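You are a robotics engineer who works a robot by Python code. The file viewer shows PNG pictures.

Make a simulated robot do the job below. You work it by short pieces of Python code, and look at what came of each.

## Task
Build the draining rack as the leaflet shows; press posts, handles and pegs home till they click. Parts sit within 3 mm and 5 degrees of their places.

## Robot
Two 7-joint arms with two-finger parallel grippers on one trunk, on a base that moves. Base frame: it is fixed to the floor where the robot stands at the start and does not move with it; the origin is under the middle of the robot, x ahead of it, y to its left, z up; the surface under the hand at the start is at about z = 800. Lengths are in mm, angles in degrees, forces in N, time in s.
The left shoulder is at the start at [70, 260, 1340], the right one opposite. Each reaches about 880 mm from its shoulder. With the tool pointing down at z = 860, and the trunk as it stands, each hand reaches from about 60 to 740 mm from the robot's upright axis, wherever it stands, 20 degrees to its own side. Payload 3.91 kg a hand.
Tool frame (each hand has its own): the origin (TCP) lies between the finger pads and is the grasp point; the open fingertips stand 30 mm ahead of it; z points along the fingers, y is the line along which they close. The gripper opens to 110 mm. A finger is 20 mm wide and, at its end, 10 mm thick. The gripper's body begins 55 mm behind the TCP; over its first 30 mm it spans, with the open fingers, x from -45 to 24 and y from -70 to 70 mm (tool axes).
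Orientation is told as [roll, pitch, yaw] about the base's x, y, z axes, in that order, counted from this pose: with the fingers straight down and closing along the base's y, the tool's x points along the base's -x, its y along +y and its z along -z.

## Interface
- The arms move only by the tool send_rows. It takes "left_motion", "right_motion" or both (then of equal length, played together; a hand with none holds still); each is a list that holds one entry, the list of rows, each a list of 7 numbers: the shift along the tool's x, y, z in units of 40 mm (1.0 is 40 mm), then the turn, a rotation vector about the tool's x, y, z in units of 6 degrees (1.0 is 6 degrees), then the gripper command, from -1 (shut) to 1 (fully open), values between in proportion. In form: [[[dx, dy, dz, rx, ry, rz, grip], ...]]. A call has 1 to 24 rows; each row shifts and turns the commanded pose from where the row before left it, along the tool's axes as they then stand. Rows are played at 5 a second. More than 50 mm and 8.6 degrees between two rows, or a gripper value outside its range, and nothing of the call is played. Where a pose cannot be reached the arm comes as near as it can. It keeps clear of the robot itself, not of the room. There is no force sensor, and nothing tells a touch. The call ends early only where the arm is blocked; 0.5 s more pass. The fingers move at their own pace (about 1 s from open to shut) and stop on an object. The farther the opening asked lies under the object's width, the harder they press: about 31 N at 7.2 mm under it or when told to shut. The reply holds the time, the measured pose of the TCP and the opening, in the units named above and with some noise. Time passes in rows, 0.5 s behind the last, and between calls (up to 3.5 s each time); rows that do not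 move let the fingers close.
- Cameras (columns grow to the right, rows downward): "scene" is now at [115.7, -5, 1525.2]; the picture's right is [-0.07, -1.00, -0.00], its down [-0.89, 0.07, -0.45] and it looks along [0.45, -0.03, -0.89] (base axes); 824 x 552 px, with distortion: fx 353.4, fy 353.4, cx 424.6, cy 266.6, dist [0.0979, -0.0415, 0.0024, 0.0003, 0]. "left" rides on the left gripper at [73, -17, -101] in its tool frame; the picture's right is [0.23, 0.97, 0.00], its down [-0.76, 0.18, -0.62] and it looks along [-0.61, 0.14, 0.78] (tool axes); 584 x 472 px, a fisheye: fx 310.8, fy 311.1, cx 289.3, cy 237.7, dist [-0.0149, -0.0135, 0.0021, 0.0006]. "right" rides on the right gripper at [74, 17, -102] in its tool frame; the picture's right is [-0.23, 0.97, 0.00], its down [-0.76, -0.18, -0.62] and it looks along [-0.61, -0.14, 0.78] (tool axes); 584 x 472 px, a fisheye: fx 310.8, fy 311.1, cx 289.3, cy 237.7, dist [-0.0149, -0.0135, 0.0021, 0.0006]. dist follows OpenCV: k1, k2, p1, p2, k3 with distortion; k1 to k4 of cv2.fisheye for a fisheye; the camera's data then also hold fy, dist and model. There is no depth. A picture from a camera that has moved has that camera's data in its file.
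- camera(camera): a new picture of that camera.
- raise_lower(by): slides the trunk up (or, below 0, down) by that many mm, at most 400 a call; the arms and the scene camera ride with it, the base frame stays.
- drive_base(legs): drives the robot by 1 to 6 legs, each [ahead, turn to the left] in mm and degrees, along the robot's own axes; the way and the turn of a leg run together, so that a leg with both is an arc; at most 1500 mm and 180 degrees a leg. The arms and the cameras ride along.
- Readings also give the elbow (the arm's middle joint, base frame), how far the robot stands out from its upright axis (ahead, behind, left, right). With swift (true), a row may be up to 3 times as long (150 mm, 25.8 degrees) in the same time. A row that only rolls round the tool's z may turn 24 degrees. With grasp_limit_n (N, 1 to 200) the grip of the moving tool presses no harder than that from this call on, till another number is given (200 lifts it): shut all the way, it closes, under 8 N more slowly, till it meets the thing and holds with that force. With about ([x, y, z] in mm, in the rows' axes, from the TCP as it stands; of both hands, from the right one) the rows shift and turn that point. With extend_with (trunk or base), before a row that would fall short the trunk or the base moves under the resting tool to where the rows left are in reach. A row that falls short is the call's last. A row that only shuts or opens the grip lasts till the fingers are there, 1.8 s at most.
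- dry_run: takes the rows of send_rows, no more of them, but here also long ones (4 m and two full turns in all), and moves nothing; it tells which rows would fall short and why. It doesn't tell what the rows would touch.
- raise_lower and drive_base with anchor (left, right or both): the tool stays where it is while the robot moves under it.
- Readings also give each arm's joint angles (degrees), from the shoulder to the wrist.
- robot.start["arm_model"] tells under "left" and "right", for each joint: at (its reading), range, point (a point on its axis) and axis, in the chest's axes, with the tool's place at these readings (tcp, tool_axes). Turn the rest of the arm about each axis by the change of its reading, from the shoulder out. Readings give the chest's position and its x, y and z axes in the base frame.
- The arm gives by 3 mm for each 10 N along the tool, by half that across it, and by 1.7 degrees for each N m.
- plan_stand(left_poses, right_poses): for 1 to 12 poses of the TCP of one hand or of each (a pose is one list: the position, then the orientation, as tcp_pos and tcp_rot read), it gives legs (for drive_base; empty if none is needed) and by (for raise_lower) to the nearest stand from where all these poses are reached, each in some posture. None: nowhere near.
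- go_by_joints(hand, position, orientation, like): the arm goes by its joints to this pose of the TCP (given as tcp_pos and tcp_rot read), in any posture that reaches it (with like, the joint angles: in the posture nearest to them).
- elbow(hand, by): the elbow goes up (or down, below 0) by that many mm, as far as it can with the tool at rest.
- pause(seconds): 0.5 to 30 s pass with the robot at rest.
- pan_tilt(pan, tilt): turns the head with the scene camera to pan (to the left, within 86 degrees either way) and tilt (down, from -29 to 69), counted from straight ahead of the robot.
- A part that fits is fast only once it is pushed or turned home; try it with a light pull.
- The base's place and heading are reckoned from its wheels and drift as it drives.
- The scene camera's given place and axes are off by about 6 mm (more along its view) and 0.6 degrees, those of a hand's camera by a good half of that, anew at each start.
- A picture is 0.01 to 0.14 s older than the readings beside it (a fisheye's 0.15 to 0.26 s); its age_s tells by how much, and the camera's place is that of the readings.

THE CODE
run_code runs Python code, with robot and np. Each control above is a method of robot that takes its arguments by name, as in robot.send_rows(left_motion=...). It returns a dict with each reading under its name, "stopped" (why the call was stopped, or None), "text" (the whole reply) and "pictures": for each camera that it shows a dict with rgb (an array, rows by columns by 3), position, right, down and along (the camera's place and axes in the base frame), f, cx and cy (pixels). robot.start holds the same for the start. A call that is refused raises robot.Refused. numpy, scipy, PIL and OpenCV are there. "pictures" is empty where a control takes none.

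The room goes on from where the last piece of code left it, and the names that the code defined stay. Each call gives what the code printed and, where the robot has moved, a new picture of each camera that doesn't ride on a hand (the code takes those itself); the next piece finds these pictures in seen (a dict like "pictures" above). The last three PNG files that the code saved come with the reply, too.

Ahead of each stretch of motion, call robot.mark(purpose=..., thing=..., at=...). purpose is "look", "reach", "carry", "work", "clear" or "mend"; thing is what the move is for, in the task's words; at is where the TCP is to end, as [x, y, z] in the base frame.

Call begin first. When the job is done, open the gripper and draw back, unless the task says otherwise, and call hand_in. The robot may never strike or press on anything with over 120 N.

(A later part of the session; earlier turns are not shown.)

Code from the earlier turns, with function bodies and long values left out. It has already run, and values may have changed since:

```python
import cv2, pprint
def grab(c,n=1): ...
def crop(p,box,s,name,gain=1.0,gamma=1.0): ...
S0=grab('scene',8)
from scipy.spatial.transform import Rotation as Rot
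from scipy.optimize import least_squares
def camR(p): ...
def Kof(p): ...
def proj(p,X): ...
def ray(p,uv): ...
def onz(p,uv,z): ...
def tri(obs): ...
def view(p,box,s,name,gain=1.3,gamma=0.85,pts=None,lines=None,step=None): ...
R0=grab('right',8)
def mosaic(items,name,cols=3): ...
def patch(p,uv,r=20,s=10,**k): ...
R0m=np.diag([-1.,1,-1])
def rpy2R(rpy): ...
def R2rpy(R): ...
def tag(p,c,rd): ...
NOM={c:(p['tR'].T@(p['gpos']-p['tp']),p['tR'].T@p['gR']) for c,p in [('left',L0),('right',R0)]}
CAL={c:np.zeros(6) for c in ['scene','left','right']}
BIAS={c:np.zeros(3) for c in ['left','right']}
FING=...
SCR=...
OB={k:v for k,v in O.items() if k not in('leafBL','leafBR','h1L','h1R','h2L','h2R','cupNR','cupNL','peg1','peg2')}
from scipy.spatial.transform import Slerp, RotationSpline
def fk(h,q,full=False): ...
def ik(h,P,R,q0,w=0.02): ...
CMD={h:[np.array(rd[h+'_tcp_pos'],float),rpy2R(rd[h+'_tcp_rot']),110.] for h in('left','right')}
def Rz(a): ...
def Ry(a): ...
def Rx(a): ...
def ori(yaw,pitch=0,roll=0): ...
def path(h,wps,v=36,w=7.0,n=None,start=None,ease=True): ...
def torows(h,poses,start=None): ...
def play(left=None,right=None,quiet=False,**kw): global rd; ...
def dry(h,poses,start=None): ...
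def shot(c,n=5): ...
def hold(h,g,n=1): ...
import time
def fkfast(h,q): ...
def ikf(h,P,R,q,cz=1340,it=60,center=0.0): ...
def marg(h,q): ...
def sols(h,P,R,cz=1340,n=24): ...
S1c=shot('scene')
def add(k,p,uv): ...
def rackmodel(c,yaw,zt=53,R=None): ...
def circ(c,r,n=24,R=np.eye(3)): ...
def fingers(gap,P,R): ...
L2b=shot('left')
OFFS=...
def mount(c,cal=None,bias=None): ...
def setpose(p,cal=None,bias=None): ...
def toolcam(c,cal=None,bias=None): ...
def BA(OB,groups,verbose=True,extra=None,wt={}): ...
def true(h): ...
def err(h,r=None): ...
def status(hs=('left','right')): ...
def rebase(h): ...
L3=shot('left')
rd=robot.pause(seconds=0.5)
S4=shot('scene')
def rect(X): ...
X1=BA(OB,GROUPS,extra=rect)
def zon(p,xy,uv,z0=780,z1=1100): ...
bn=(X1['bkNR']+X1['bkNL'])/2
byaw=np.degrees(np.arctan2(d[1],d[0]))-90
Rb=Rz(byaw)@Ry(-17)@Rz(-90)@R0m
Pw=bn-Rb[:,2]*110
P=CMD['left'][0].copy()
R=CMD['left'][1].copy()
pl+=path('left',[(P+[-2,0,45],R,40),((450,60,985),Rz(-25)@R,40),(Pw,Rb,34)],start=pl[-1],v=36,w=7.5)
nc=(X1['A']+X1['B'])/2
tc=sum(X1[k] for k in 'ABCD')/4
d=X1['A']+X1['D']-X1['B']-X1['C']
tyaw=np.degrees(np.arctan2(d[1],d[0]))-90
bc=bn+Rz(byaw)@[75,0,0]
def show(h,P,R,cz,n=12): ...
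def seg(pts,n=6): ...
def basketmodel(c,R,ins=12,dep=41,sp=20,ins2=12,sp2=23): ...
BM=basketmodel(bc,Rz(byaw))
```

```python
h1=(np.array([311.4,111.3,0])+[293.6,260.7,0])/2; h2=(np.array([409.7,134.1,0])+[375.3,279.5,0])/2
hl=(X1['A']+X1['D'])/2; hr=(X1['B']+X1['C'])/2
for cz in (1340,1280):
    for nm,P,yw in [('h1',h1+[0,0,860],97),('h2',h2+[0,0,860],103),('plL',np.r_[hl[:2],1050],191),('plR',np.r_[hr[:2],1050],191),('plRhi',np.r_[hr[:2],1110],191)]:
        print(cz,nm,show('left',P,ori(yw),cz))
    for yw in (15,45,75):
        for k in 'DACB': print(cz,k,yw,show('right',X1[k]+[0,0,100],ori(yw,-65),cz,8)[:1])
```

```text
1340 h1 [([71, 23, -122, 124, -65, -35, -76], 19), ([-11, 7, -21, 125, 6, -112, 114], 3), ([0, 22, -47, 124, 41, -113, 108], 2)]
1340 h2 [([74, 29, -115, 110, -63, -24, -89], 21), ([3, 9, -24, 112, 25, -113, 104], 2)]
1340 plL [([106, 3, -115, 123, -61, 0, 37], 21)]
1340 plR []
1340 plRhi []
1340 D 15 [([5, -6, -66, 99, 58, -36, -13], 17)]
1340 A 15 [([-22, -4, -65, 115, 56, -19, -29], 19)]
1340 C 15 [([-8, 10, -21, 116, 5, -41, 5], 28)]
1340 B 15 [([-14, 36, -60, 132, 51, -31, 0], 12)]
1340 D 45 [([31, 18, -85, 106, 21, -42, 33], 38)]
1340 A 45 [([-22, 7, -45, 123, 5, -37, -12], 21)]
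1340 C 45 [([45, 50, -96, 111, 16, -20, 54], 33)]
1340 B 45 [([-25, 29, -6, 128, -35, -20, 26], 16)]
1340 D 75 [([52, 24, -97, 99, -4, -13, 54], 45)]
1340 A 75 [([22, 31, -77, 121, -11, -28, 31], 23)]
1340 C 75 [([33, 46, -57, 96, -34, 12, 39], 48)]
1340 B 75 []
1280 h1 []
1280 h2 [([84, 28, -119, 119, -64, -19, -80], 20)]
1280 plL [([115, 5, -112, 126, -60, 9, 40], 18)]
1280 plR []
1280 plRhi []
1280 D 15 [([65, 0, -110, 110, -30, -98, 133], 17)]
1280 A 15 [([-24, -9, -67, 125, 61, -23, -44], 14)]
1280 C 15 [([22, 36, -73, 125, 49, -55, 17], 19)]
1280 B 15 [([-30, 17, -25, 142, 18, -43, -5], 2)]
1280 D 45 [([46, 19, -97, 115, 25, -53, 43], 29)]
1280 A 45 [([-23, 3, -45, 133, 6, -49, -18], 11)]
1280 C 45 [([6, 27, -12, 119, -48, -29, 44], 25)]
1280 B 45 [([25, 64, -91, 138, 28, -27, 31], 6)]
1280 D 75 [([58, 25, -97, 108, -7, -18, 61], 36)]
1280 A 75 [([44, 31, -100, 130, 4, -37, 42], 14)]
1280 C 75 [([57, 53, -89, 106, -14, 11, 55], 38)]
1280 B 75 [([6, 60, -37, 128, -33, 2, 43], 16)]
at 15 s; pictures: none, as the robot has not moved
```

```python
def best(h,P,R,cz,seeds):
    out=[]
    for s in seeds:
        q,e,pts=ikf(h,P,R,s,cz,it=70,center=15); out.append((e>0.5,-marg(h,q),q,e))
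    o=min(out,key=lambda o:(o[0],o[1] if not o[0] else o[3])); return (o[2].round(0).astype(int).tolist(),round(-o[1]) if not o[0] else f'X{o[3]:.0f}')
SL=[[90,0,-115,110,-60,-10,q7] for q7 in(-100,0,100)]
for cz in (1340,1300):
  for lean in (15,25,35):
    for pit in (0,15):
        Rl=Rx(-lean)@Ry(pit)@Rz(180)@R0m    # handle frame: bar along x
        print(cz,lean,pit,'place',best('left',np.r_[hr[:2],1050],Rz(tyaw)@Rl,cz,SL),best('left',np.r_[hr[:2],1100],Rz(tyaw)@Rl,cz,SL)[1])
        for nm,P,yw in [('h1',h1,96.8),('h2',h2,103.3)]:
            print('      ',nm,best('left',P+[0,0,860],Rz(yw)@Rl,cz,SL),best('left',P+[0,0,860],Rz(yw-180)@Rl,cz,SL))
```

```text
1340 15 0 place ([95, -16, -103, 87, -62, -1, 25], 7) 7
       h1 ([73, 10, -136, 128, -71, -54, 129], 11) ([71, 27, -117, 115, -63, -15, -88], 21)
       h2 ([73, 25, -120, 116, -66, -45, 103], 18) ([75, 28, -115, 100, -62, -4, -97], 22)
1340 15 15 place ([93, -14, -103, 79, -58, 16, 16], 9) 10
       h1 ([44, 45, -95, 130, -49, -60, 61], 14) ([77, 12, -127, 111, -67, -7, -76], 17)
       h2 ([52, 45, -93, 119, -49, -48, 63], 25) ([80, 15, -125, 94, -67, 3, -89], 17)
1340 25 0 place ([90, -9, -100, 94, -58, -11, 22], 14) 14
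       h1 ([72, -4, -147, 128, -84, -61, 158], 'X7') ([72, 26, -117, 108, -63, -1, -94], 21)
       h2 ([74, 18, -129, 118, -71, -56, 120], 13) ([75, 26, -116, 91, -63, 10, -102], 21)
1340 25 15 place ([87, -7, -98, 86, -54, 7, 12], 16) 16
       h1 ([23, 49, -89, 131, 6, -69, 0], 13) ([77, 13, -126, 104, -67, 4, -86], 17)
       h2 ([44, 47, -90, 121, -33, -61, 45], 23) ([79, 14, -127, 86, -67, 15, -98], 17)
1340 35 0 place ([82, -3, -95, 100, -53, -21, 15], 20) 20
       h1 ([71, -2, -147, 126, -84, -66, 155], 'X37') ([72, 24, -118, 100, -63, 12, -99], 21)
       h2 ([76, 0, -147, 118, -82, -62, 154], 0) ([75, 22, -120, 82, -63, 25, -108], 21)
1340 35 15 place ([81, -1, -93, 91, -51, -1, 5], 22) 22
       h1 ([62, 18, -137, 129, -70, -93, 120], 10) ([76, 12, -127, 96, -67, 17, -95], 17)
       h2 ([32, 47, -96, 122, 24, -66, -9], 22) ([78, 10, -131, 76, -68, 29, -108], 16)
1300 15 0 place ([101, -16, -103, 89, -61, 4, 28], 7) 8
       h1 ([81, 3, -140, 136, -71, -51, 142], 7) ([78, 26, -118, 122, -63, -12, -82], 21)
       h2 ([81, 23, -125, 123, -67, -41, 113], 17) ([81, 29, -116, 106, -63, -1, -92], 21)
1300 15 15 place ([98, -13, -103, 81, -57, 20, 19], 10) 10
       h1 ([62, 39, -110, 137, -58, -59, 86], 7) ([83, 11, -127, 117, -67, -4, -72], 17)
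       h2 ([62, 44, -100, 125, -56, -46, 77], 19) ([85, 16, -126, 101, -67, 6, -85], 17)
1300 25 0 place ([96, -9, -99, 97, -57, -7, 27], 14) 14
       h1 ([80, -12, -147, 137, -84, -52, 172], 'X21') ([77, 27, -117, 115, -63, 1, -88], 21)
       h2 ([83, 12, -135, 125, -72, -52, 132], 12) ([81, 28, -117, 98, -63, 12, -98], 21)
1300 25 15 place ([93, -7, -98, 88, -54, 11, 16], 16) 17
       h1 ([50, 44, -104, 138, -44, -74, 63], 6) ([82, 13, -126, 111, -66, 7, -81], 18)
       h2 ([55, 45, -95, 128, -52, -61, 68], 16) ([85, 15, -127, 93, -67, 18, -94], 17)
1300 35 0 place ([89, -3, -95, 102, -53, -17, 21], 20) 20
       h1 ([79, -7, -147, 134, -84, -58, 163], 'X44') ([77, 26, -118, 107, -63, 14, -94], 21)
       h2 ([81, -2, -147, 126, -84, -58, 160], 'X4') ([81, 25, -120, 89, -64, 26, -104], 20)
1300 35 15 place ([86, -1, -93, 94, -50, 2, 11], 22) 22
       h1 ([55, 32, -117, 138, -65, -91, 93], 6) ([81, 13, -127, 103, -66, 19, -91], 18)
       h2 ([37, 49, -96, 129, 15, -72, 0], 15) ([84, 12, -130, 83, -68, 31, -104], 16)
at 15 s; pictures: none, as the robot has not moved
```

```python
for cz in (1340,):
  for lean in (17,21):
    for psi in (15,25,35,45):
        for fl in (90,-90):
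            Rr=Ry(-lean)@Rx(-psi)@Rz(fl)@R0m
            print(cz,lean,psi,fl,'grasp',best('left',bc+Rz(byaw)@[-75,0,-4],Rz(byaw)@Rr,cz,SL),'place',best('left',np.r_[tc[:2],975]+Rz(tyaw)@[-75,0,0],Rz(tyaw)@Rr,cz,SL),best('left',np.r_[tc[:2],1065]+Rz(tyaw)@[-75,0,0],Rz(tyaw)@Rr,cz,SL)[1])
```

```text
1340 17 15 90 grasp ([70, 27, -107, 69, -37, -12, -133], 39) place ([90, -21, -117, 119, -72, -34, -32], 2) 2
1340 17 15 -90 grasp ([64, 28, -93, 68, -43, -16, 39], 41) place ([90, -20, -117, 118, -73, -34, 148], 3) 2
1340 17 25 90 grasp ([68, 30, -108, 69, -27, -3, -136], 36) place ([86, -14, -117, 123, -69, -47, -38], 9) 6
1340 17 25 -90 grasp ([61, 32, -92, 68, -35, -7, 34], 49) place ([85, -14, -117, 123, -69, -47, 142], 9) 6
1340 17 35 90 grasp ([67, 32, -110, 67, -17, 8, -138], 34) place ([74, -1, -110, 126, -61, -60, -61], 18) 8
1340 17 35 -90 grasp ([59, 33, -92, 65, -28, 5, 31], 55) place ([74, -1, -110, 126, -62, -60, 118], 18) 8
1340 17 45 90 grasp ([64, 33, -112, 62, -7, 20, -138], 34) place ([51, 17, -94, 127, -32, -62, -119], 17) 7
1340 17 45 -90 grasp ([54, 34, -85, 60, -27, 17, 24], 57) place ([47, 17, -89, 127, -36, -62, 60], 17) 7
1340 21 15 90 grasp ([69, 28, -107, 73, -33, -17, -134], 38) place ([88, -23, -117, 119, -80, -37, -27], 0) 0
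1340 21 15 -90 grasp ([62, 29, -93, 71, -39, -21, 37], 45) place ([88, -23, -117, 119, -80, -37, 153], 0) 0
1340 21 25 90 grasp ([68, 32, -109, 72, -23, -7, -138], 34) place ([87, -19, -120, 123, -73, -50, -31], 4) 2
1340 21 25 -90 grasp ([60, 33, -92, 71, -31, -11, 32], 53) place ([87, -19, -120, 123, -73, -50, 149], 4) 2
1340 21 35 90 grasp ([66, 34, -111, 69, -13, 4, -140], 32) place ([77, -6, -115, 126, -65, -63, -52], 17) 6
1340 21 35 -90 grasp ([55, 35, -86, 68, -28, 0, 25], 56) place ([77, -6, -114, 126, -66, -63, 127], 17) 6
1340 21 45 90 grasp ([64, 34, -112, 64, -3, 17, -141], 31) place ([51, 17, -99, 127, -20, -66, -130], 17) 6
1340 21 45 -90 grasp ([53, 35, -85, 62, -23, 14, 21], 58) place ([43, 18, -89, 127, -27, -66, 46], 17) 6
at 15 s; pictures: none, as the robot has not moved
```

```python
Rb=Rz(byaw)@Ry(-16.5)@Rx(-33)@Rz(90)@R0m
wup=Rz(byaw)@Ry(-16.5)@np.array([0,0,1.]); rim=bn+[0,0,-6.5]
Pw=rim+wup*100
P=CMD['left'][0].copy(); R=CMD['left'][1].copy()
pl=[[P,R,40]]
pl+=path('left',[(P+[-2,0,42],R,40),((460,70,975),Slerp([0,1],Rot.from_matrix([R,Rb]))(0.45).as_matrix(),40),(Pw,Rb,34)],start=pl[-1],v=36,w=7.8)
print(len(pl),Pw); r=dry('left',pl)
if 'every row' in r['text']:
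    robot.mark(purpose='clear',thing='plate rack',at=Pw.tolist())
    play(left=pl)
```

```text
17 [599.94 207.26 935.52]
every row is in reach
left [603.2  209.82 935.67] [-19.46  31.34  89.99] gap 34.5 err [3.26 2.56 0.15] [ 0.14 -0.01  0.18] q [71.4, 42.0, -98.3, 88.7, -33.0, -4.5, -135.0] elb [356.6, 490.2, 1238.6]
 t 19.0 chest [-1.2, 1.1, 1338.9] stopped None
at 19 s; pictures: scene
```

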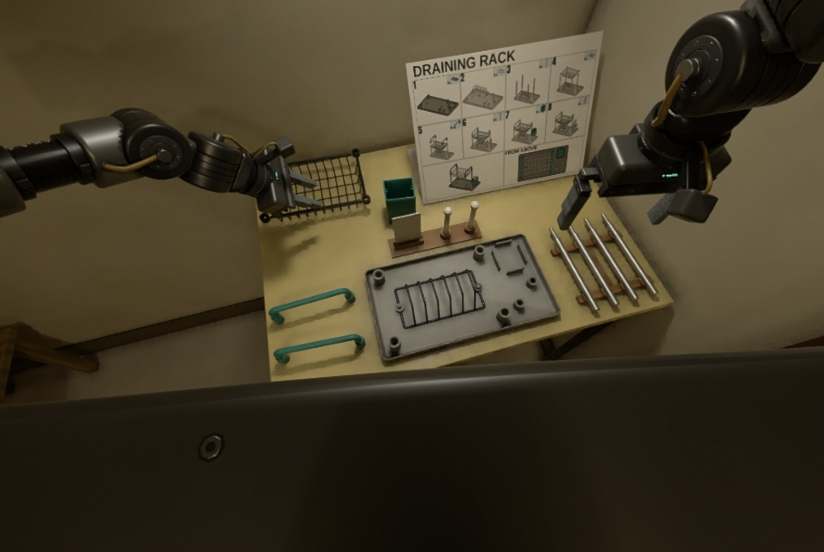

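```python
PT={i:X1[f'p{i}thick'].copy() for i in (1,2,3,4)}
a=(X1['p1thin']-X1['p1thick'])+(X1['p3thin']-X1['p3thick'])+(X1['p4thin']-X1['p4thick']); a/=np.linalg.norm(a); pyaw=np.degrees(np.arctan2(a[1],a[0])); print(pyaw)
AL=40; GS=88
Rp=ori(pyaw,AL)
def pickP(i,zt=19): return PT[i]+a*GS-Rp[:,2]*zt
def chain(h,poses,q,cz=1340):
    out=[]
    for P,R,g in poses:
        q,e,pts=ikf(h,P,R,q,cz,it=25,center=5); out.append((q,e,pts))
    return out
for i in (1,4):
    print(pickP(i),show('right',pickP(i),Rp,1340),show('right',pickP(i)+[0,0,80],Rp,1340))
qp=sols('right',pickP(1),Rp)[0][0]
for k in 'DACB':
    for yw in (15,30,45,60,75):
        Ri=ori(yw,AL-90); Pi=np.r_[X1[k][:2],805+GS]-Ri[:,2]*19
        pl=path('right',[(pickP(1)+[0,0,70],Rp,0),(Pi+[0,0,90],Ri,0),(Pi,Ri,0)],start=[pickP(1),Rp,0])
        c=chain('right',pl,qp); print(k,yw,c[-1][0].round(0),'maxerr',round(max(x[1] for x in c),1),'marg',round(marg('right',c[-1][0])),'elbow',c[-1][2][3].round(0),'wrist',c[-1][2][5].round(0))
```

```text
12.48289676139084
[ 446.02 -353.39  831.29] [([72, 10, -146, 42, -74, 44, 108], 1)] [([81, -12, 124, 67, 69, 43, -155], 11), ([85, 18, -142, 65, -75, 40, 117], 5)]
[ 474.43 -482.58  831.29] [([47, 15, -18, 16, 48, -105, -70], 10), ([37, 19, -11, 39, 18, -114, -42], 1), ([37, 19, 3, 39, -15, -114, -15], 1)] []
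D 15 [  73.  -23.  147.   66.   61.  -39. -172.] maxerr 233.0 marg 0 elbow [ 401. -128. 1209.] wrist [ 477. -140.  940.]
D 30 [  73.  -23.  147.   56.   61.  -25. -172.] maxerr 215.9 marg 0 elbow [ 401. -128. 1210.] wrist [ 516. -109.  956.]
D 45 [  62.  -23.  120.   32.   70.  -36. -172.] maxerr 197.2 marg 0 elbow [ 380. -137. 1160.] wrist [538. -98. 944.]
D 60 [  61.  -23.   92.   24.   84.  -53. -172.] maxerr 173.1 marg 0 elbow [ 384. -141. 1163.] wrist [ 554. -111.  977.]
D 75 [  62.  -23.   84.   16.   84.  -55. -172.] maxerr 145.4 marg 0 elbow [ 389. -141. 1172.] wrist [564. -89. 996.]
A 15 [  71.  -23.  147.   88.   70.  -40. -172.] maxerr 291.8 marg 0 elbow [ 396. -128. 1197.] wrist [ 375. -185.  933.]
A 30 [  70.  -23.  147.   73.   70.  -24. -172.] maxerr 289.3 marg 0 elbow [ 395. -128. 1196.] wrist [ 429. -151.  929.]
A 45 [-19.   6. -49. 123.  16. -54. -19.] maxerr 280.5 marg 21 elbow [ -35. -276.  975.] wrist [ 190.  -70. 1027.]
A 60 [ -17.  -23.  -32.  126.   84.  -92. -126.] maxerr 269.6 marg 0 elbow [  -4.  -97. 1005.] wrist [ 244.  -96. 1061.]
A 75 [  53.  -19.   87.    2.   84.  -49. -172.] maxerr 261.0 marg 0 elbow [ 364. -166. 1120.] wrist [494. -70. 924.]
C 15 [  78.  -23.  147.  104.   34.  -78. -172.] maxerr 117.1 marg 0 elbow [ 412. -128. 1243.] wrist [ 366. -259.  976.]
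C 30 [  75.  -23.  147.  105.   53.  -88. -172.] maxerr 205.3 marg 0 elbow [ 405. -128. 1222.] wrist [ 337. -235.  964.]
C 45 [  14.  -23.   18.  106.   84. -108. -145.] maxerr 164.7 marg 0 elbow [ 186. -121. 1006.] wrist [ 388. -273. 1035.]
C 60 [  17.  -23.   24.  102.   67. -114. -144.] maxerr 174.5 marg 0 elbow [ 200. -124. 1010.] wrist [ 415. -292. 1027.]
C 75 [  20.  -23.   28.   96.   47. -115. -140.] maxerr 172.0 marg 0 elbow [ 217. -126. 1017.] wrist [ 454. -297. 1027.]
B 15 [  62.  -23.  147.  123.    7. -115. -159.] maxerr 242.6 marg 0 elbow [ 370. -128. 1148.] wrist [ 190. -315.  976.]
B 30 [ -10.  -23.   10.  135.   84. -106. -132.] maxerr 275.5 marg 0 elbow [  37. -117.  990.] wrist [ 227. -275. 1050.]
B 45 [  62.  -23.  147.  118.  -47. -115. -127.] maxerr 218.6 marg 0 elbow [ 369. -128. 1148.] wrist [ 258. -347.  990.]
B 60 [  -7.  -23.   15.  128.   66. -115. -141.] maxerr 269.1 marg 0 elbow [  55. -120.  988.] wrist [ 264. -292. 1037.]
B 75 [  -6.  -23.   16.  125.   53. -115. -140.] maxerr 280.3 marg 0 elbow [  62. -120.  987.] wrist [ 290. -288. 1037.]
at 19 s; pictures: none, as the robot has not moved
```

```python
SR=[[75,26,-124,65,-69,16,119],[70,20,-130,40,-70,25,95]]
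SI=[[44,50,-95,111,16,-20,54],[51,24,-96,100,-5,-13,53],[20,40,-70,120,0,-25,30]]
for AL,GS in ((20,110),(25,105),(30,100),(35,95)):
  Rp=ori(pyaw,AL)
  for cz in (1340,1290,1240):
    s=f'{AL} {cz} '
    for i in (1,4): s+=f' p{i} {best("right",pickP(i),Rp,cz,SR)} up {best("right",pickP(i)+[-10,0,70],Rp,cz,SR)[1]}'
    print(s)
    s='        '
    for k,yw in (('D',60),('A',60),('C',45),('B',45),('B',60)):
        Ri=ori(yw,AL-90); Pi=np.r_[X1[k][:2],805+GS]-Ri[:,2]*19
        s+=f' {k}{yw}: {best("right",Pi,Ri,cz,SI)[1]}/{best("right",Pi+[0,0,70],Ri,cz,SI)[1]}'
    print(s)
```

```text
20 1340  p1 ([75, 30, -120, 71, -68, 9, 120], 16) up 15 p4 ([72, 32, -122, 45, -69, 18, 95], 15) up 13
         D60: 41/30 A60: 24/12 C45: 36/25 B45: 21/8 B60: 25/13
20 1290  p1 ([82, 32, -123, 80, -69, 11, 126], 15) up 14 p4 ([81, 37, -125, 58, -71, 18, 101], 13) up 11
         D60: 33/24 A60: 15/4 C45: 28/18 B45: 11/0 B60: 16/6
20 1240  p1 ([90, 34, -126, 88, -70, 15, 130], 14) up 13 p4 ([89, 39, -129, 67, -72, 20, 104], 12) up 10
         D60: 26/18 A60: 7/X24 C45: 20/12 B45: 3/X41 B60: 9/X4
25 1340  p1 ([75, 26, -124, 65, -69, 16, 119], 15) up 14 p4 ([71, 25, -132, 34, -71, 30, 91], 13) up 11
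         D60: 40/30 A60: 22/11 C45: 34/24 B45: 19/6 B60: 23/11
25 1290  p1 ([83, 29, -127, 75, -70, 18, 124], 14) up 13 p4 ([80, 31, -131, 51, -73, 26, 98], 11) up 10
         D60: 33/24 A60: 14/3 C45: 26/17 B45: 10/X7 B60: 15/4
25 1240  p1 ([90, 30, -129, 83, -71, 21, 128], 13) up 12 p4 ([88, 35, -134, 61, -74, 26, 102], 10) up 8
         D60: 26/18 A60: 6/X28 C45: 19/11 B45: 1/X40 B60: 7/X10
30 1340  p1 ([75, 21, -129, 59, -71, 24, 116], 13) up 13 p4 ([71, 20, -147, 32, -67, 44, 96], 'X5') up 9
         D60: 40/30 A60: 21/10 C45: 33/23 B45: 17/5 B60: 21/10
30 1290  p1 ([82, 25, -131, 70, -71, 24, 121], 13) up 12 p4 ([78, 25, -140, 41, -75, 35, 93], 7) up 7
         D60: 32/24 A60: 13/3 C45: 26/17 B45: 8/X13 B60: 13/3
30 1240  p1 ([90, 27, -133, 79, -72, 27, 125], 12) up 11 p4 ([87, 29, -140, 54, -76, 34, 98], 7) up 3
         D60: 26/19 A60: 5/X30 C45: 19/11 B45: 0/X42 B60: 5/X15
35 1340  p1 ([74, 16, -136, 50, -73, 33, 112], 11) up 11 p4 ([63, 13, -147, 10, -82, 52, 78], 'X31') up 1
         D60: 40/30 A60: 21/9 C45: 33/23 B45: 15/4 B60: 20/8
35 1290  p1 ([82, 20, -136, 64, -73, 32, 118], 11) up 10 p4 ([76, 21, -147, 36, -76, 44, 91], 'X6') up 1
         D60: 33/24 A60: 12/3 C45: 25/17 B45: 7/X17 B60: 11/1
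35 1240  p1 ([89, 23, -137, 74, -73, 33, 122], 10) up 8 p4 ([84, 24, -147, 45, -80, 42, 91], 0) up 0
         D60: 27/20 A60: 5/X26 C45: 19/12 B45: X4/X46 B60: 4/X19
at 19 s; pictures: none, as the robot has not moved
```

```python
AL=25; GS=105; Rp=ori(pyaw,AL)
Ps=pickP(1,17.5)+[0,0,85]
q,e,_=ikf('right',Ps,Rp,SR[0],center=15,it=70); print(q,e,Ps)
robot.mark(purpose='reach',thing='post',at=pickP(1,17.5).tolist())
rd=robot.go_by_joints(hand='right',position=Ps.tolist(),orientation=R2rpy(Rp).tolist(),like=q.tolist())
CMD['right']=[Ps,Rp,110.]
print(rd['text']); status()
R1=shot('right'); L6=shot('left')
view(R1,(0,0,584,400),2.5,'a.png',pts=proj(R1,[X1[k] for k in X1 if k[0]=='p' or k in 'BCEF']))
view(L6,(0,0,584,400),2.5,'b.png',pts=proj(L6,[X1[k] for k in X1 if k[:2] in('bk','cu','di') or k in 'ADC']))
```

```text
[  87.76   30.07 -128.4    81.16  -70.48   19.45  126.54] 1.0367167423981484e-05 [ 457.91 -350.76  917.6 ]
time_s: 24.9
left_tcp_pos: [600.0, 210.8, 936.4]
left_tcp_rot: [-19.5, 31.2, 89.9]
left_finger_gap: 34.5
left_joint angles: [71.7, 42.1, -98.2, 88.9, -33.3, -4.5, -134.8]
left_elbow: [356.1, 491.0, 1238.1]
right_tcp_pos: [456.9, -349.1, 916.5]
right_tcp_rot: [-0.2, 24.9, 12.5]
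right_finger_gap: 110.0
right_joint angles: [86.4, 31.2, -124.2, 81.1, -74.0, 17.3, 125.6]
right_elbow: [404.1, -434.6, 1296.2]
trunk travel left (down, up): [-849.0, 91.0]
robot x, y, heading: [1.5, -0.7, 0.2]
stands out: [637.0, 284.0, 566.0, 518.0]
chest position: [0.7, 1.0, 1336.6]
chest axes: [[1.0, 0.0, -0.0002], [0.0, 1.0, 0.0], [0.0002, 0.0, 1.0]]
head pan, tilt: [-4.2, 63.1]
left [602.42 211.06 937.2 ] [-19.52  31.27  89.93] gap 34.5 err [2.48 3.8  1.68] [ 0.21 -0.06  0.15] q [71.7, 42.1, -98.2, 88.9, -33.3, -4.5, -134.8] elb [356.1, 491.0, 1238.1]
right [ 456.57 -349.66  918.11] [-0.08 24.88 12.54] gap 110.0 err [-1.35  1.1   0.51] [-0.05 -0.14  0.09] q [86.4, 31.2, -124.2, 81.1, -74.0, 17.3, 125.6] elb [404.1, -434.6, 1296.2]
 t 24.9 chest [0.7, 1.0, 1336.6] stopped None
at 25 s; pictures: scene, a.png, b.png
```

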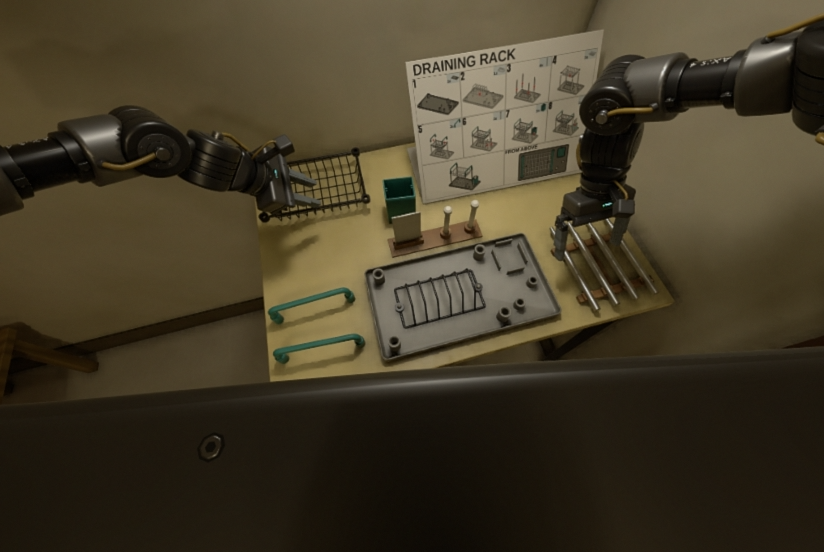

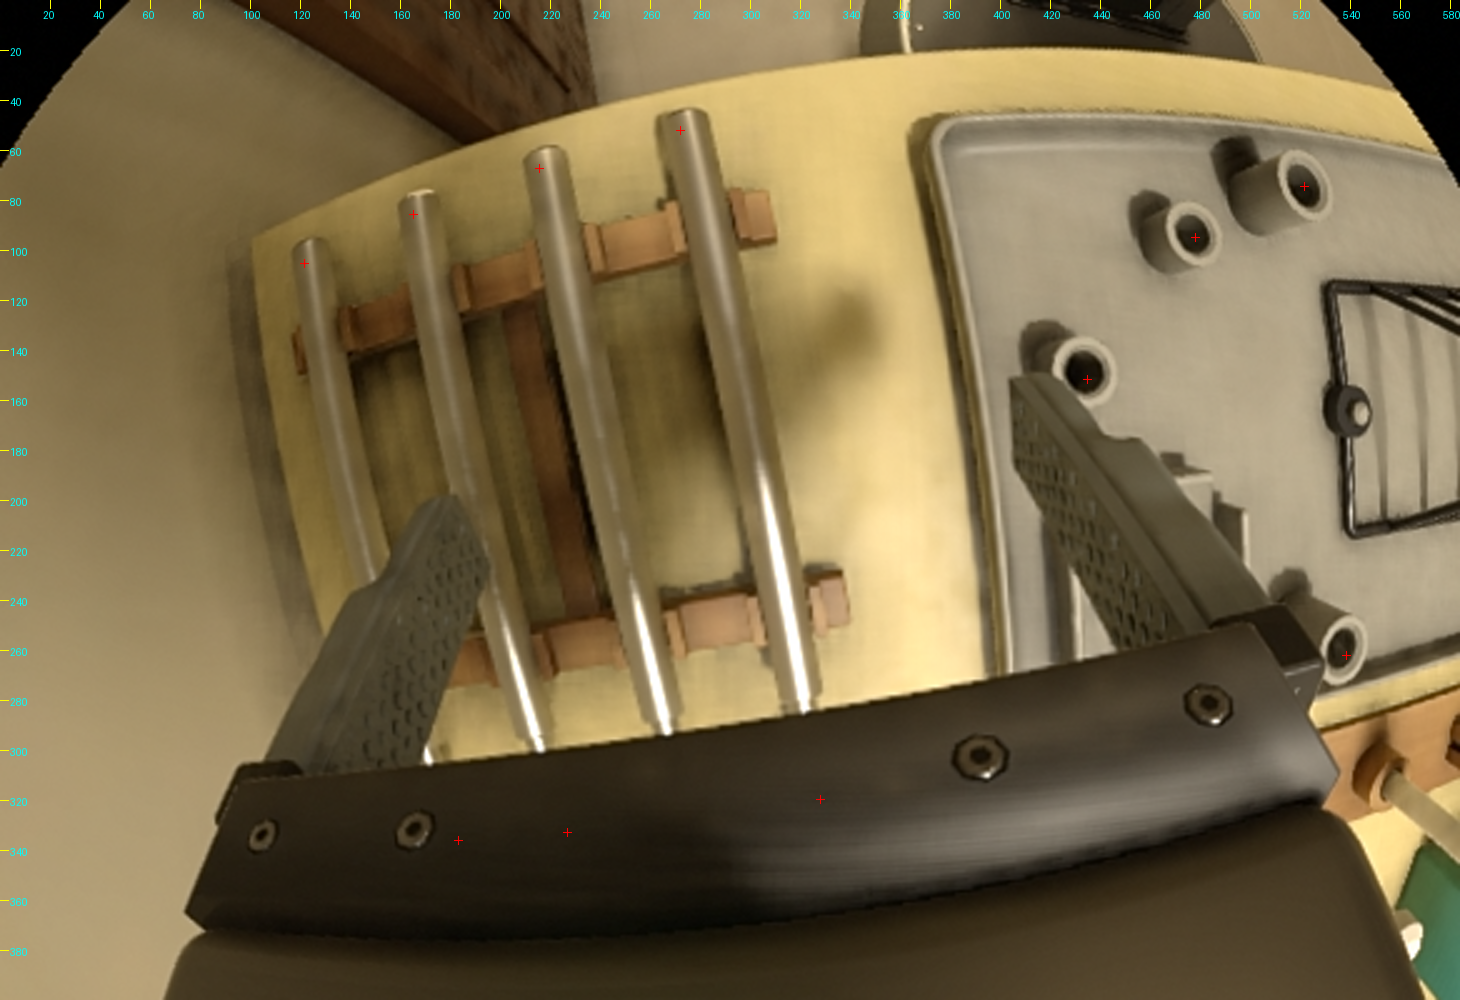

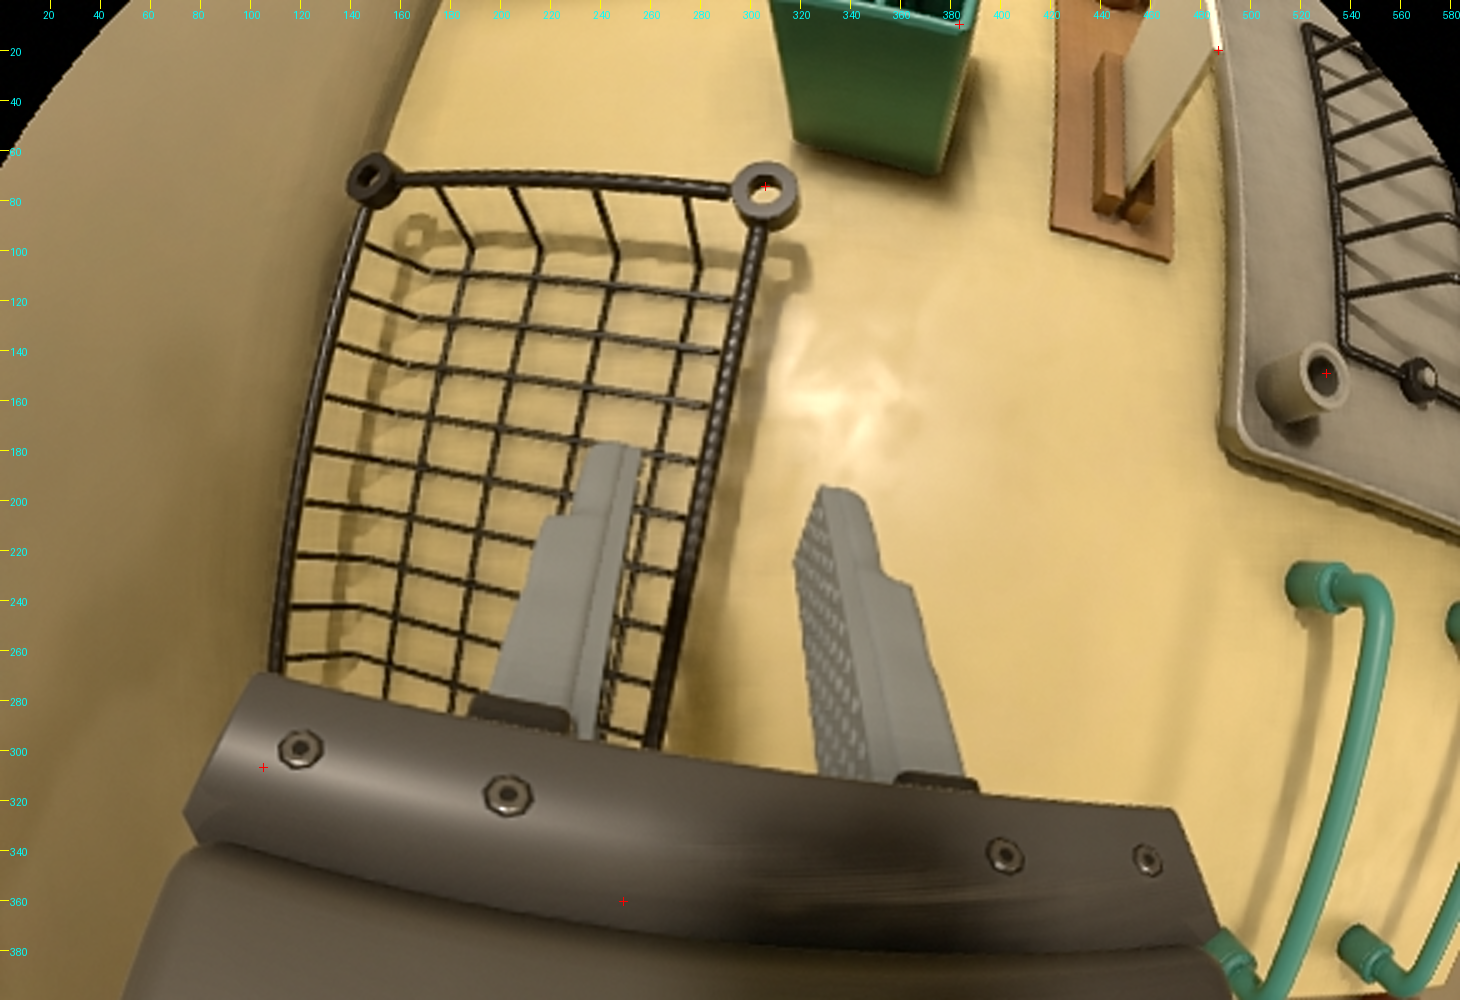

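```python
R1=shot('right',10); S5=shot('scene',10)
view(R1,(100,30,360,170),6,'a.png',gain=1.2)
view(R1,(160,170,360,310),7,'b.png',gain=1.2)
mosaic([patch(R1,uv,20,10,gamma=.8) for uv in [(519,74),(476,94),(433,148),(537,259),(541,164)]]+[patch(L6,uv,20,10,gamma=.7) for uv in [(528,150),(305,76),(147,71)]],'c.png',4)
```

```text
at 25 s; pictures: a.png, b.png, c.png
```

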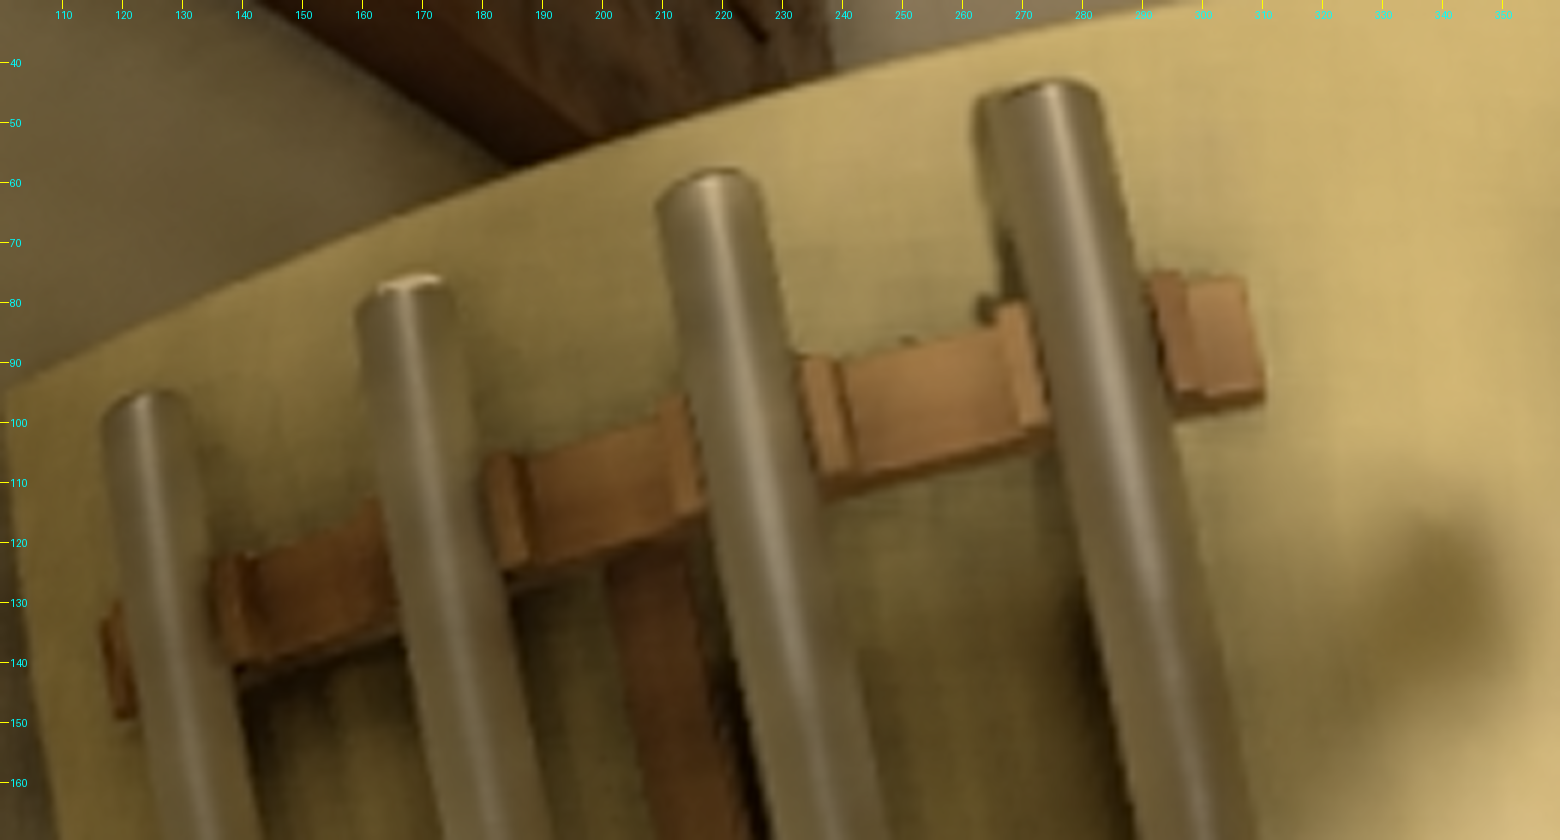

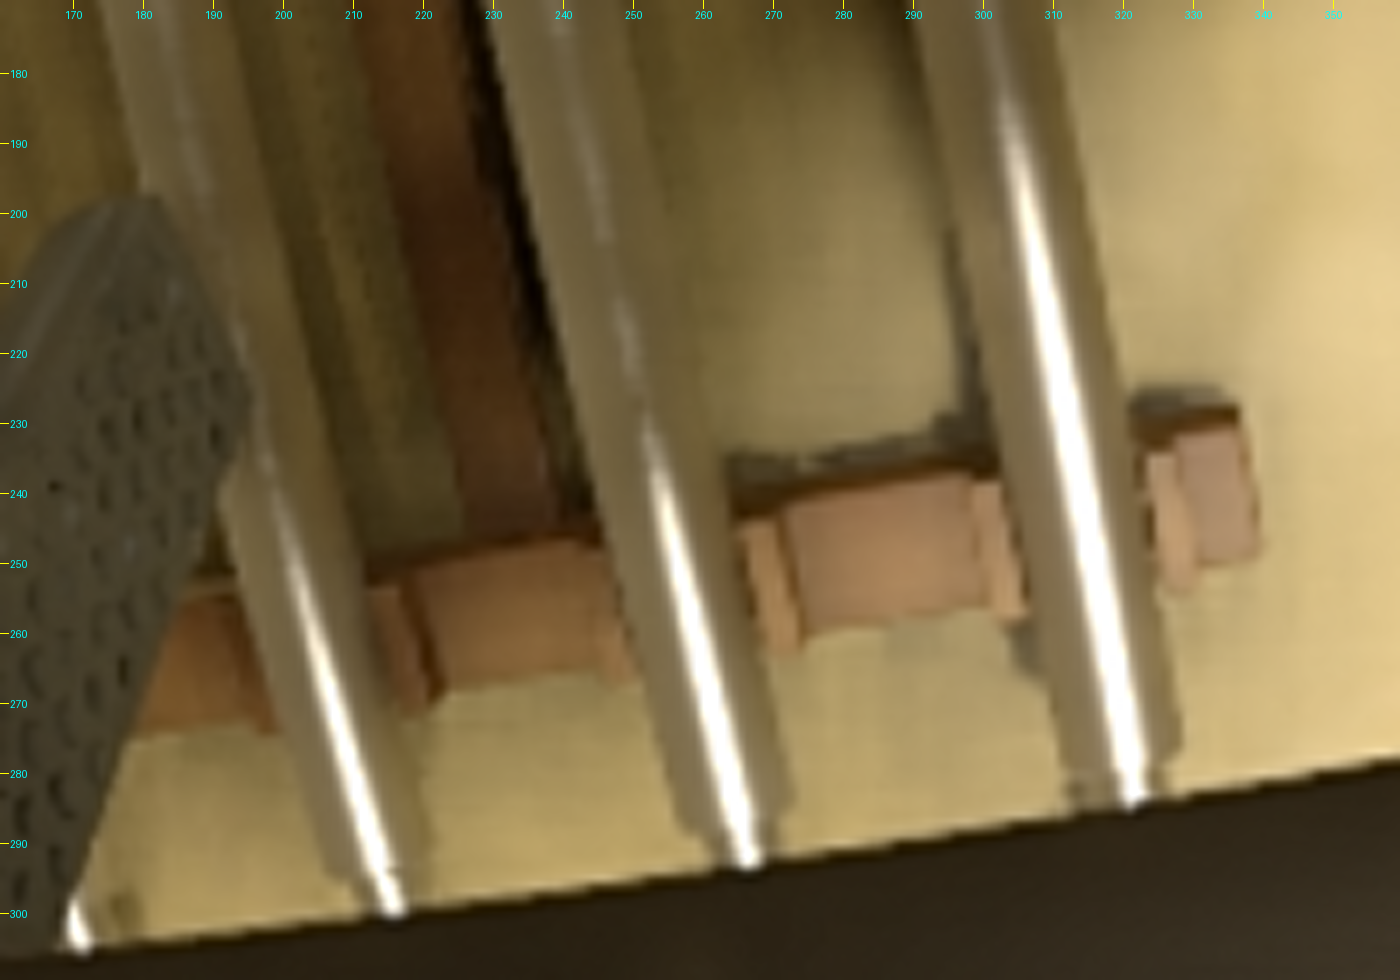

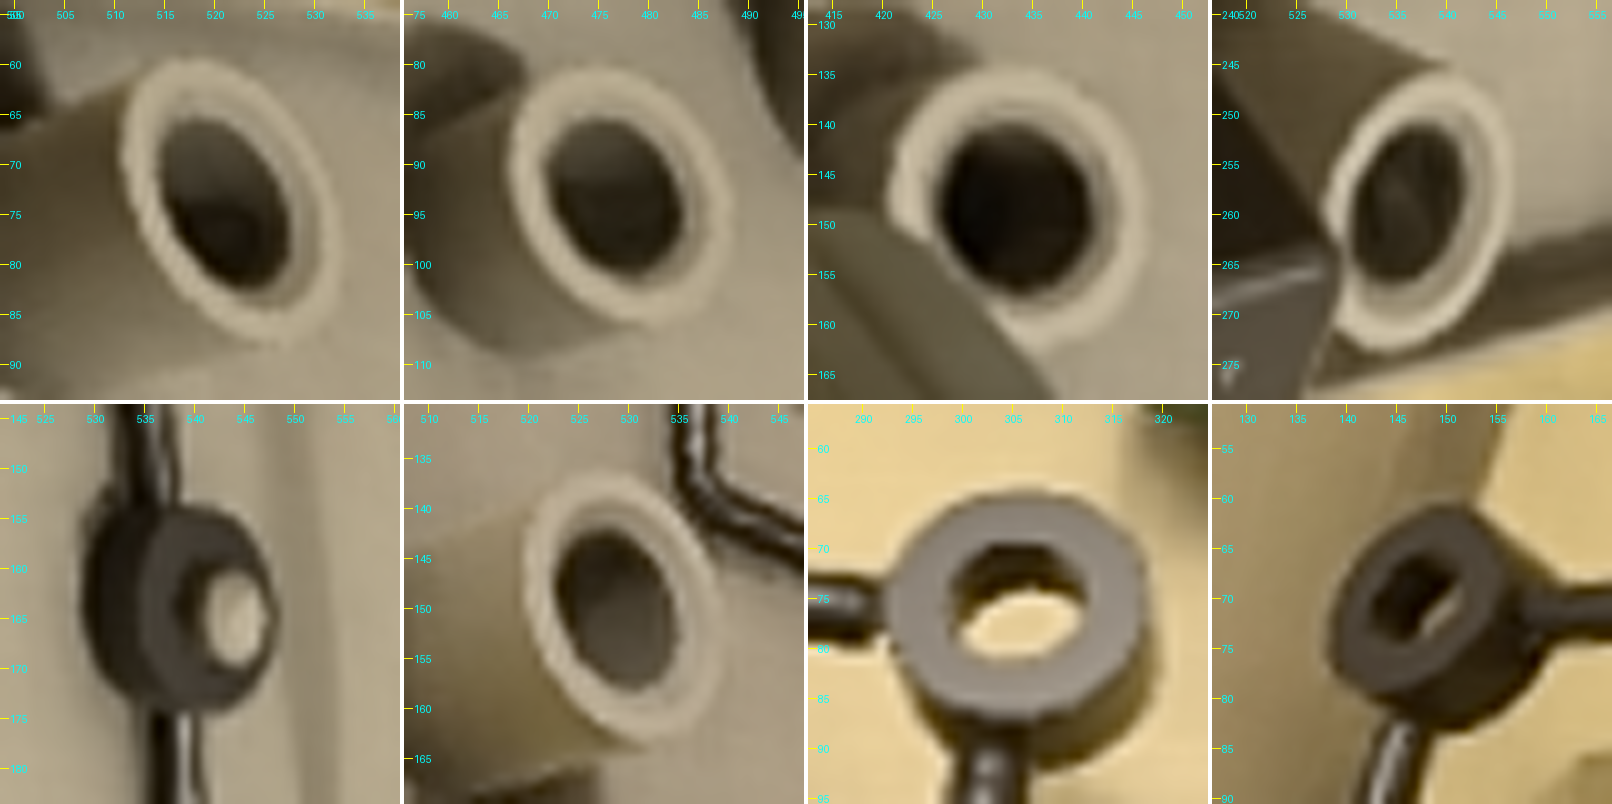

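```python
import scipy.sparse as sp
def setpose(p,cal=None,bias=None,dp=None):
    c=p['cam']; k=(cal or CAL)[c]; dp=p.get('dp',np.zeros(6)) if dp is None else dp
    gR=cv2.Rodrigues(np.radians(dp[3:]))[0]@p['gR']; gp=p['gpos']+dp[:3]
    R=gR@cv2.Rodrigues(np.radians(k[3:]))[0]
    if c=='scene': pos=gp+gR@k[:3]
    else:
        p['tR']=gR@NOM[c][1].T; pos=gp+p['tR']@k[:3]; p['tp']=gp-p['tR']@(NOM[c][0]+(bias or BIAS)[c])
    p['position']=pos; p['right'],p['down'],p['along']=R.T
    return p
def camR(p):
    M=np.array([p['right'],p['down'],p['along']]).T
    if 'gR' in p: return M
    u,s,vt=np.linalg.svd(M); return u@vt
def BA(OB,groups,verbose=True,extra=None,wt={},sp_=0.8,sr=0.07):
    keys=list(OB); Xi=np.array([tri(OB[k])[0] for k in keys])
    pics={id(p):p for k in keys for p,_ in OB[k]}; ids=list(pics); n=len(ids)
    KS={i:[(k,uv) for k in keys for q,uv in OB[k] if q is p] for i,p in pics.items()}
    x0=np.r_[CAL['scene'],CAL['left'],CAL['right'],BIAS['left'],BIAS['right'],[23,-62,25,45,9.5,30],np.ravel([pics[i].get('dp',np.zeros(6)) for i in ids]),Xi.ravel()]
    def un(x):
        cal={'scene':x[:6],'left':x[6:12],'right':x[12:18]}; b={'left':x[18:21],'right':x[21:24]}
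        return cal,b,x[24:30],x[30:30+6*n].reshape(-1,6),dict(zip(keys,x[30+6*n:].reshape(-1,3)))
    def f(x):
        cal,b,g,DP,X=un(x); res=[]
        for i,dp in zip(ids,DP):
            p=pics[i]; setpose(p,cal,b,dp); ks=KS[i]
            e=proj(p,[X[k] for k,_ in ks])-np.array([uv for _,uv in ks])
            res+=list((e/0.35*np.array([wt.get(k,1) for k,_ in ks])[:,None]).ravel())+list(dp[:3]/sp_)+list(dp[3:]/sr)
        for c in FING:
            tc=toolcam(c,cal,b)
            PP=np.array([(np.sign(a[0])*g[4],a[1],g[5]) for a,_ in FING[c]])
            res+=list(((proj(tc,PP)-np.array([uv for _,uv in FING[c]]))/0.6).ravel())
            res+=list(((proj(tc,[(g[0],y,g[1]) for y in(-g[3],-g[2],g[2],g[3])])-np.array(SCR[c]))/0.4).ravel())
            res+=list(cal[c][:3]/4)+list(cal[c][3:]/0.35)+list((b[c]-(np.mean(OFFS[c],0)-NOM[c][0]))/(1.2/np.sqrt(len(OFFS[c]))))
        res+=[(g[4]-10)/0.5,(g[5]-30)/0.5]
        res+=list(cal['scene'][:3]/5)+list(cal['scene'][3:]/0.5)
        for G in groups:
            z=np.array([X[k][2] for k in G if k in X]); res+=list((z-z.mean())/0.3)
        if extra: res+=list(extra(X))
        return np.array(res)
    s=least_squares(f,x0,loss='soft_l1',f_scale=2,x_scale='jac',max_nfev=25,ftol=1e-5)
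    cal,b,g,DP,X=un(s.x); f(s.x)
    for c in CAL: CAL[c]=cal[c].copy()
    for c in BIAS: BIAS[c]=b[c].copy()
    for i,dp in zip(ids,DP): pics[i]['dp']=dp.copy()
    print('cost',s.cost,CAL,BIAS,g)
    if verbose:
        for i in ids: print(pics[i]['cam'],pics[i]['dp'])
        for k in keys:
            if verbose is True or k in verbose: print(k,X[k],' '.join(str((proj(p,X[k])[0]-uv).round(1)) for p,uv in OB[k]))
    return X
for k,uv in dict(B=(521.7,73.9),E=(477.1,93.6),F=(433.7,148.4),C=(537.2,259.7),s2=(544.2,165.2)).items(): add(k,R1,uv)
add('D',L6,(529.4,149.9)); add('bkNR',L6,(305.4,75.5)); OB['bkFR']=[(L6,(146.8,70.2)),(S1c,(354.7,150.0))]
OB['rl1']=[(R1,(307.3,76)),(R0,(233.5,94.3)),(S0,(578.5,301.8))]; OB['rl2']=[(R1,(336.7,230.5)),(R0,(272,160.8)),(S0,(552.3,254.8))]
for k in list(OB):
    if k[0]=='p' and k[1] in '1234': del OB[k]
GROUPS=[['A','B','C','D'],['E','F'],['s1','s2'],['rk1','rk2','rk1n','rk2n'],['bkNR','bkNL','bkFL','bkFR'],['divR','divL'],['cupNL','cupFL'],['rl1','rl2']]
t=time.time(); X1=BA(OB,GROUPS,extra=rect); print(time.time()-t)
```

```text
cost 69.42745869770654 {'scene': array([-5.15,  3.07,  1.09, -0.03,  0.22, -0.09]), 'left': array([ 8.11, -3.03, -1.11, -0.01,  0.11, -0.16]), 'right': array([-1.37, -1.39,  1.68, -0.02, -0.2 ,  0.05])} {'left': array([-0.04, -1.67, -0.3 ]), 'right': array([ 0.78, -0.94, -0.01])} [ 23.14 -62.6   24.74  45.1    9.4   29.84]
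scene [-0.11  0.11  0.18  0.02  0.   -0.03]
left [ 0.06  0.1   1.44  0.01 -0.05  0.  ]
right [-0.72  0.19  0.13  0.02  0.04 -0.15]
scene [ 0.08  0.09 -0.25 -0.01 -0.    0.03]
left [ 0.02 -0.07 -0.56  0.05  0.02 -0.03]
right [ 0.83  0.4   0.36  0.04 -0.05  0.25]
left [-0.1  -0.29 -0.57 -0.    0.   -0.02]
left [-0.02 -0.47 -0.43 -0.04  0.04  0.03]
scene [-0.02 -0.08  0.01 -0.01  0.   -0.  ]
A [302.57  44.09 835.86] [-0.1  0. ] [0.1 0.7] [-0.   0.3] [ 0.1 -0.1] [ 0.3 -0.1]
B [ 347.39 -181.99  835.96] [-0.1 -0.1] [-0.2  0. ] [1.  0.9] [-0. -0.] [-0.5 -0.7]
C [ 494.63 -152.88  836.18] [0.1 0.1] [ 0.5 -0.2] [ 0.1 -0. ] [0.3 0. ] [ 0.2 -0.1] [-0.   0.3]
D [449.83  73.28 835.97] [-0.1 -0.3] [ 0.1 -0.3] [0.1 0.2] [-0.2  0.3] [-0.1  0. ]
E [ 370.27 -219.92  823.37] [-0.1 -0.1] [-0.2 -0.1] [0.1 0. ] [-0.2 -0.2] [0.  0.2] [-0.1 -0.4]
F [ 417.95 -257.28  823.69] [0.2 0.4] [-0.3 -0.1] [0.2 0.2] [-0.1  0.1] [ 0.  -0.4] [0.  0.4]
s1 [381.42  32.5  816.26] [-0.1  0.2] [-0.  -0.4] [0.4 0.2] [-0.   0.3] [-0.3 -0.1]
s2 [ 416.   -140.82  816.04] [-0.2  0.1] [-0.3  0.2] [-0.4  0.1] [-0.1 -0. ] [ 0.2 -0.2]
tabcorR [ 364.01 -554.5   789.93] [-0.4 -0. ] [-0.4  0. ]
rk1 [566.11  99.89 805.87] [-0.  -0.1] [0.1 0. ]
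rk2 [506.03 265.36 805.84] [ 0.1 -0.4] [ 0.2 -0.3]
bkNR [647.32  99.46 846.  ] [0.2 0.7] [-0.8  0.2] [-0.   0.1] [ 0.2 -0.2] [ 0. -0.]
bkNL [607.08 326.04 845.85] [-0.3 -0.1] [0.2 0.3] [0.6 0.4]
bkFL [755.78 351.07 845.83] [0.1 0.3] [0.4 0.5]
divR [550.16 -24.05 912.78] [-0.2 -0.2] [ 0.1 -0.3] [-0.4 -0.2] [-0.2 -0.3]
divL [538.23  36.1  912.53] [0.1 0. ] [ 0.1 -0.6] [-0.   0.1] [-0.2  0.1]
rk1n [573.8  170.57 805.87] [ 0.1 -0. ] [ 0.1 -0.3]
rk2n [502.17 332.65 805.93] [-0.1 -0.1] [-0.3  0.1]
cupNL [604.99  48.46 890.42] [-0.1 -0.1] [-0.3 -0.3]
cupFL [658.49  52.95 890.53] [0.1 0.1] [0.4 0.2]
hr1 [383.87  31.89 835.03] [ 0. -0.] [ 0. -0.]
hr2 [ 418.09 -141.92  834.76] [0. 0.] [0. 0.]
bkFR [795.43 125.25 845.85] [ 0.1 -0. ] [-0.2 -0.3]
rl1 [ 367.39 -348.99  808.99] [0.1 0.4] [-0.1 -0.7] [0.2 0. ]
rl2 [ 483.93 -324.36  808.78] [0.5 0.2] [-0.6 -0.4] [ 1.2 -0.2]
6.800797939300537
at 25 s; pictures: none, as the robot has not moved
```

```python
def linedist(p,uv,P,a):
    v=ray(p,uv); n=np.cross(v,a); n/=np.linalg.norm(n,axis=1,keepdims=True); return n@(p['position']-P)
E={1:[(272.3,90),(288.3,160),(303,240),(311.5,279.5),(283.3,47),(291.3,80),(302,130),(309,165),(320.3,230),(328.3,277)],
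   2:[(209,65),(228.5,165),(246,245),(256.7,288),(226.3,62),(232.5,90),(263.5,240),(272.3,285)],
   3:[(158.7,83),(173.3,165),(206,294),(191.3,165),(211,245)],4:[(116.2,101),(126.5,160),(131.5,97),(143,165)]}
def fitposts(p,E,free_z=True):
    def f(x):
        yw,r,z=x[:3]; a=np.array([np.cos(yw),np.sin(yw),0]); n=np.array([-a[1],a[0],0]); res=[]
        for j,i in enumerate(E): res+=list(np.abs(linedist(p,E[i],n*x[3+j]+[0,0,z],a))-r)
        return np.r_[res,(z-r-809)*1.0]
    n=np.array([-a[1],a[0],0])
    s=least_squares(f,[np.radians(12.5),7,816]+[PT[i]@n for i in E]); print(np.degrees(s.x[0]),s.x[1:],s.fun.round(1)); return s.x
x=fitposts(R1,E)
pyaw=np.degrees(x[0]); a=np.array([np.cos(x[0]),np.sin(x[0]),0]); nrm=np.array([-a[1],a[0],0]); PZ=x[2]; PR=x[1]
print(np.diff(x[3:]))
for j,uv in enumerate([(274.5,46),(217.7,63.3),(167,81.5),(124,99)]):
    Q=onz(R1,uv,PZ); PT[j+1]=a*(Q@a)+nrm*x[3+j]+[0,0,PZ]; print(PT[j+1],Q@a,Q@nrm)
print('shoulder',[onz(R1,uv,PZ)@a for uv in [(320,278.2),(264.5,286.5)]],'tip',[onz(R0,uv,PZ)@a for uv in [(279.3,200.3),(255.8,210.5),(233.8,220.3),(213,229)]])
print('rails',(X1['rl1']-PT[1])@a,(X1['rl2']-PT[1])@a)
```

```text
12.082044645864407 [   6.91  815.93 -437.36 -481.34 -525.09 -569.14] [ 0.7 -0.4  0.4 -0.3 -0.1  0.3  0.4  0.4 -0.3 -0.4 -0.1 -0.4 -0.1 -0.3 -0.4  0.3  0.2 -1.   0.4  0.1  0.3 -0.   0.8  0.4 -0.7 -0.3  0.   0. ]
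[-43.98 -43.75 -44.05]
[ 344.12 -373.61  815.93] 258.3011560709391 -436.68546378423315
[ 355.07 -416.24  815.93] 260.0762788851999 -481.40505624247805
[ 364.72 -458.91  815.93] 260.58789090113646 -525.6005732401949
[ 373.32 -502.12  815.93] 259.9488784447745 -569.3639493112796
shoulder [np.float64(438.32877439121813), np.float64(438.4389876905252)] tip [np.float64(471.3759812360738), np.float64(472.132867267897), np.float64(473.01406529028066), np.float64(472.5581913363923)]
rails 27.90531530602544 147.0144598162127
at 25 s; pictures: none, as the robot has not moved
```

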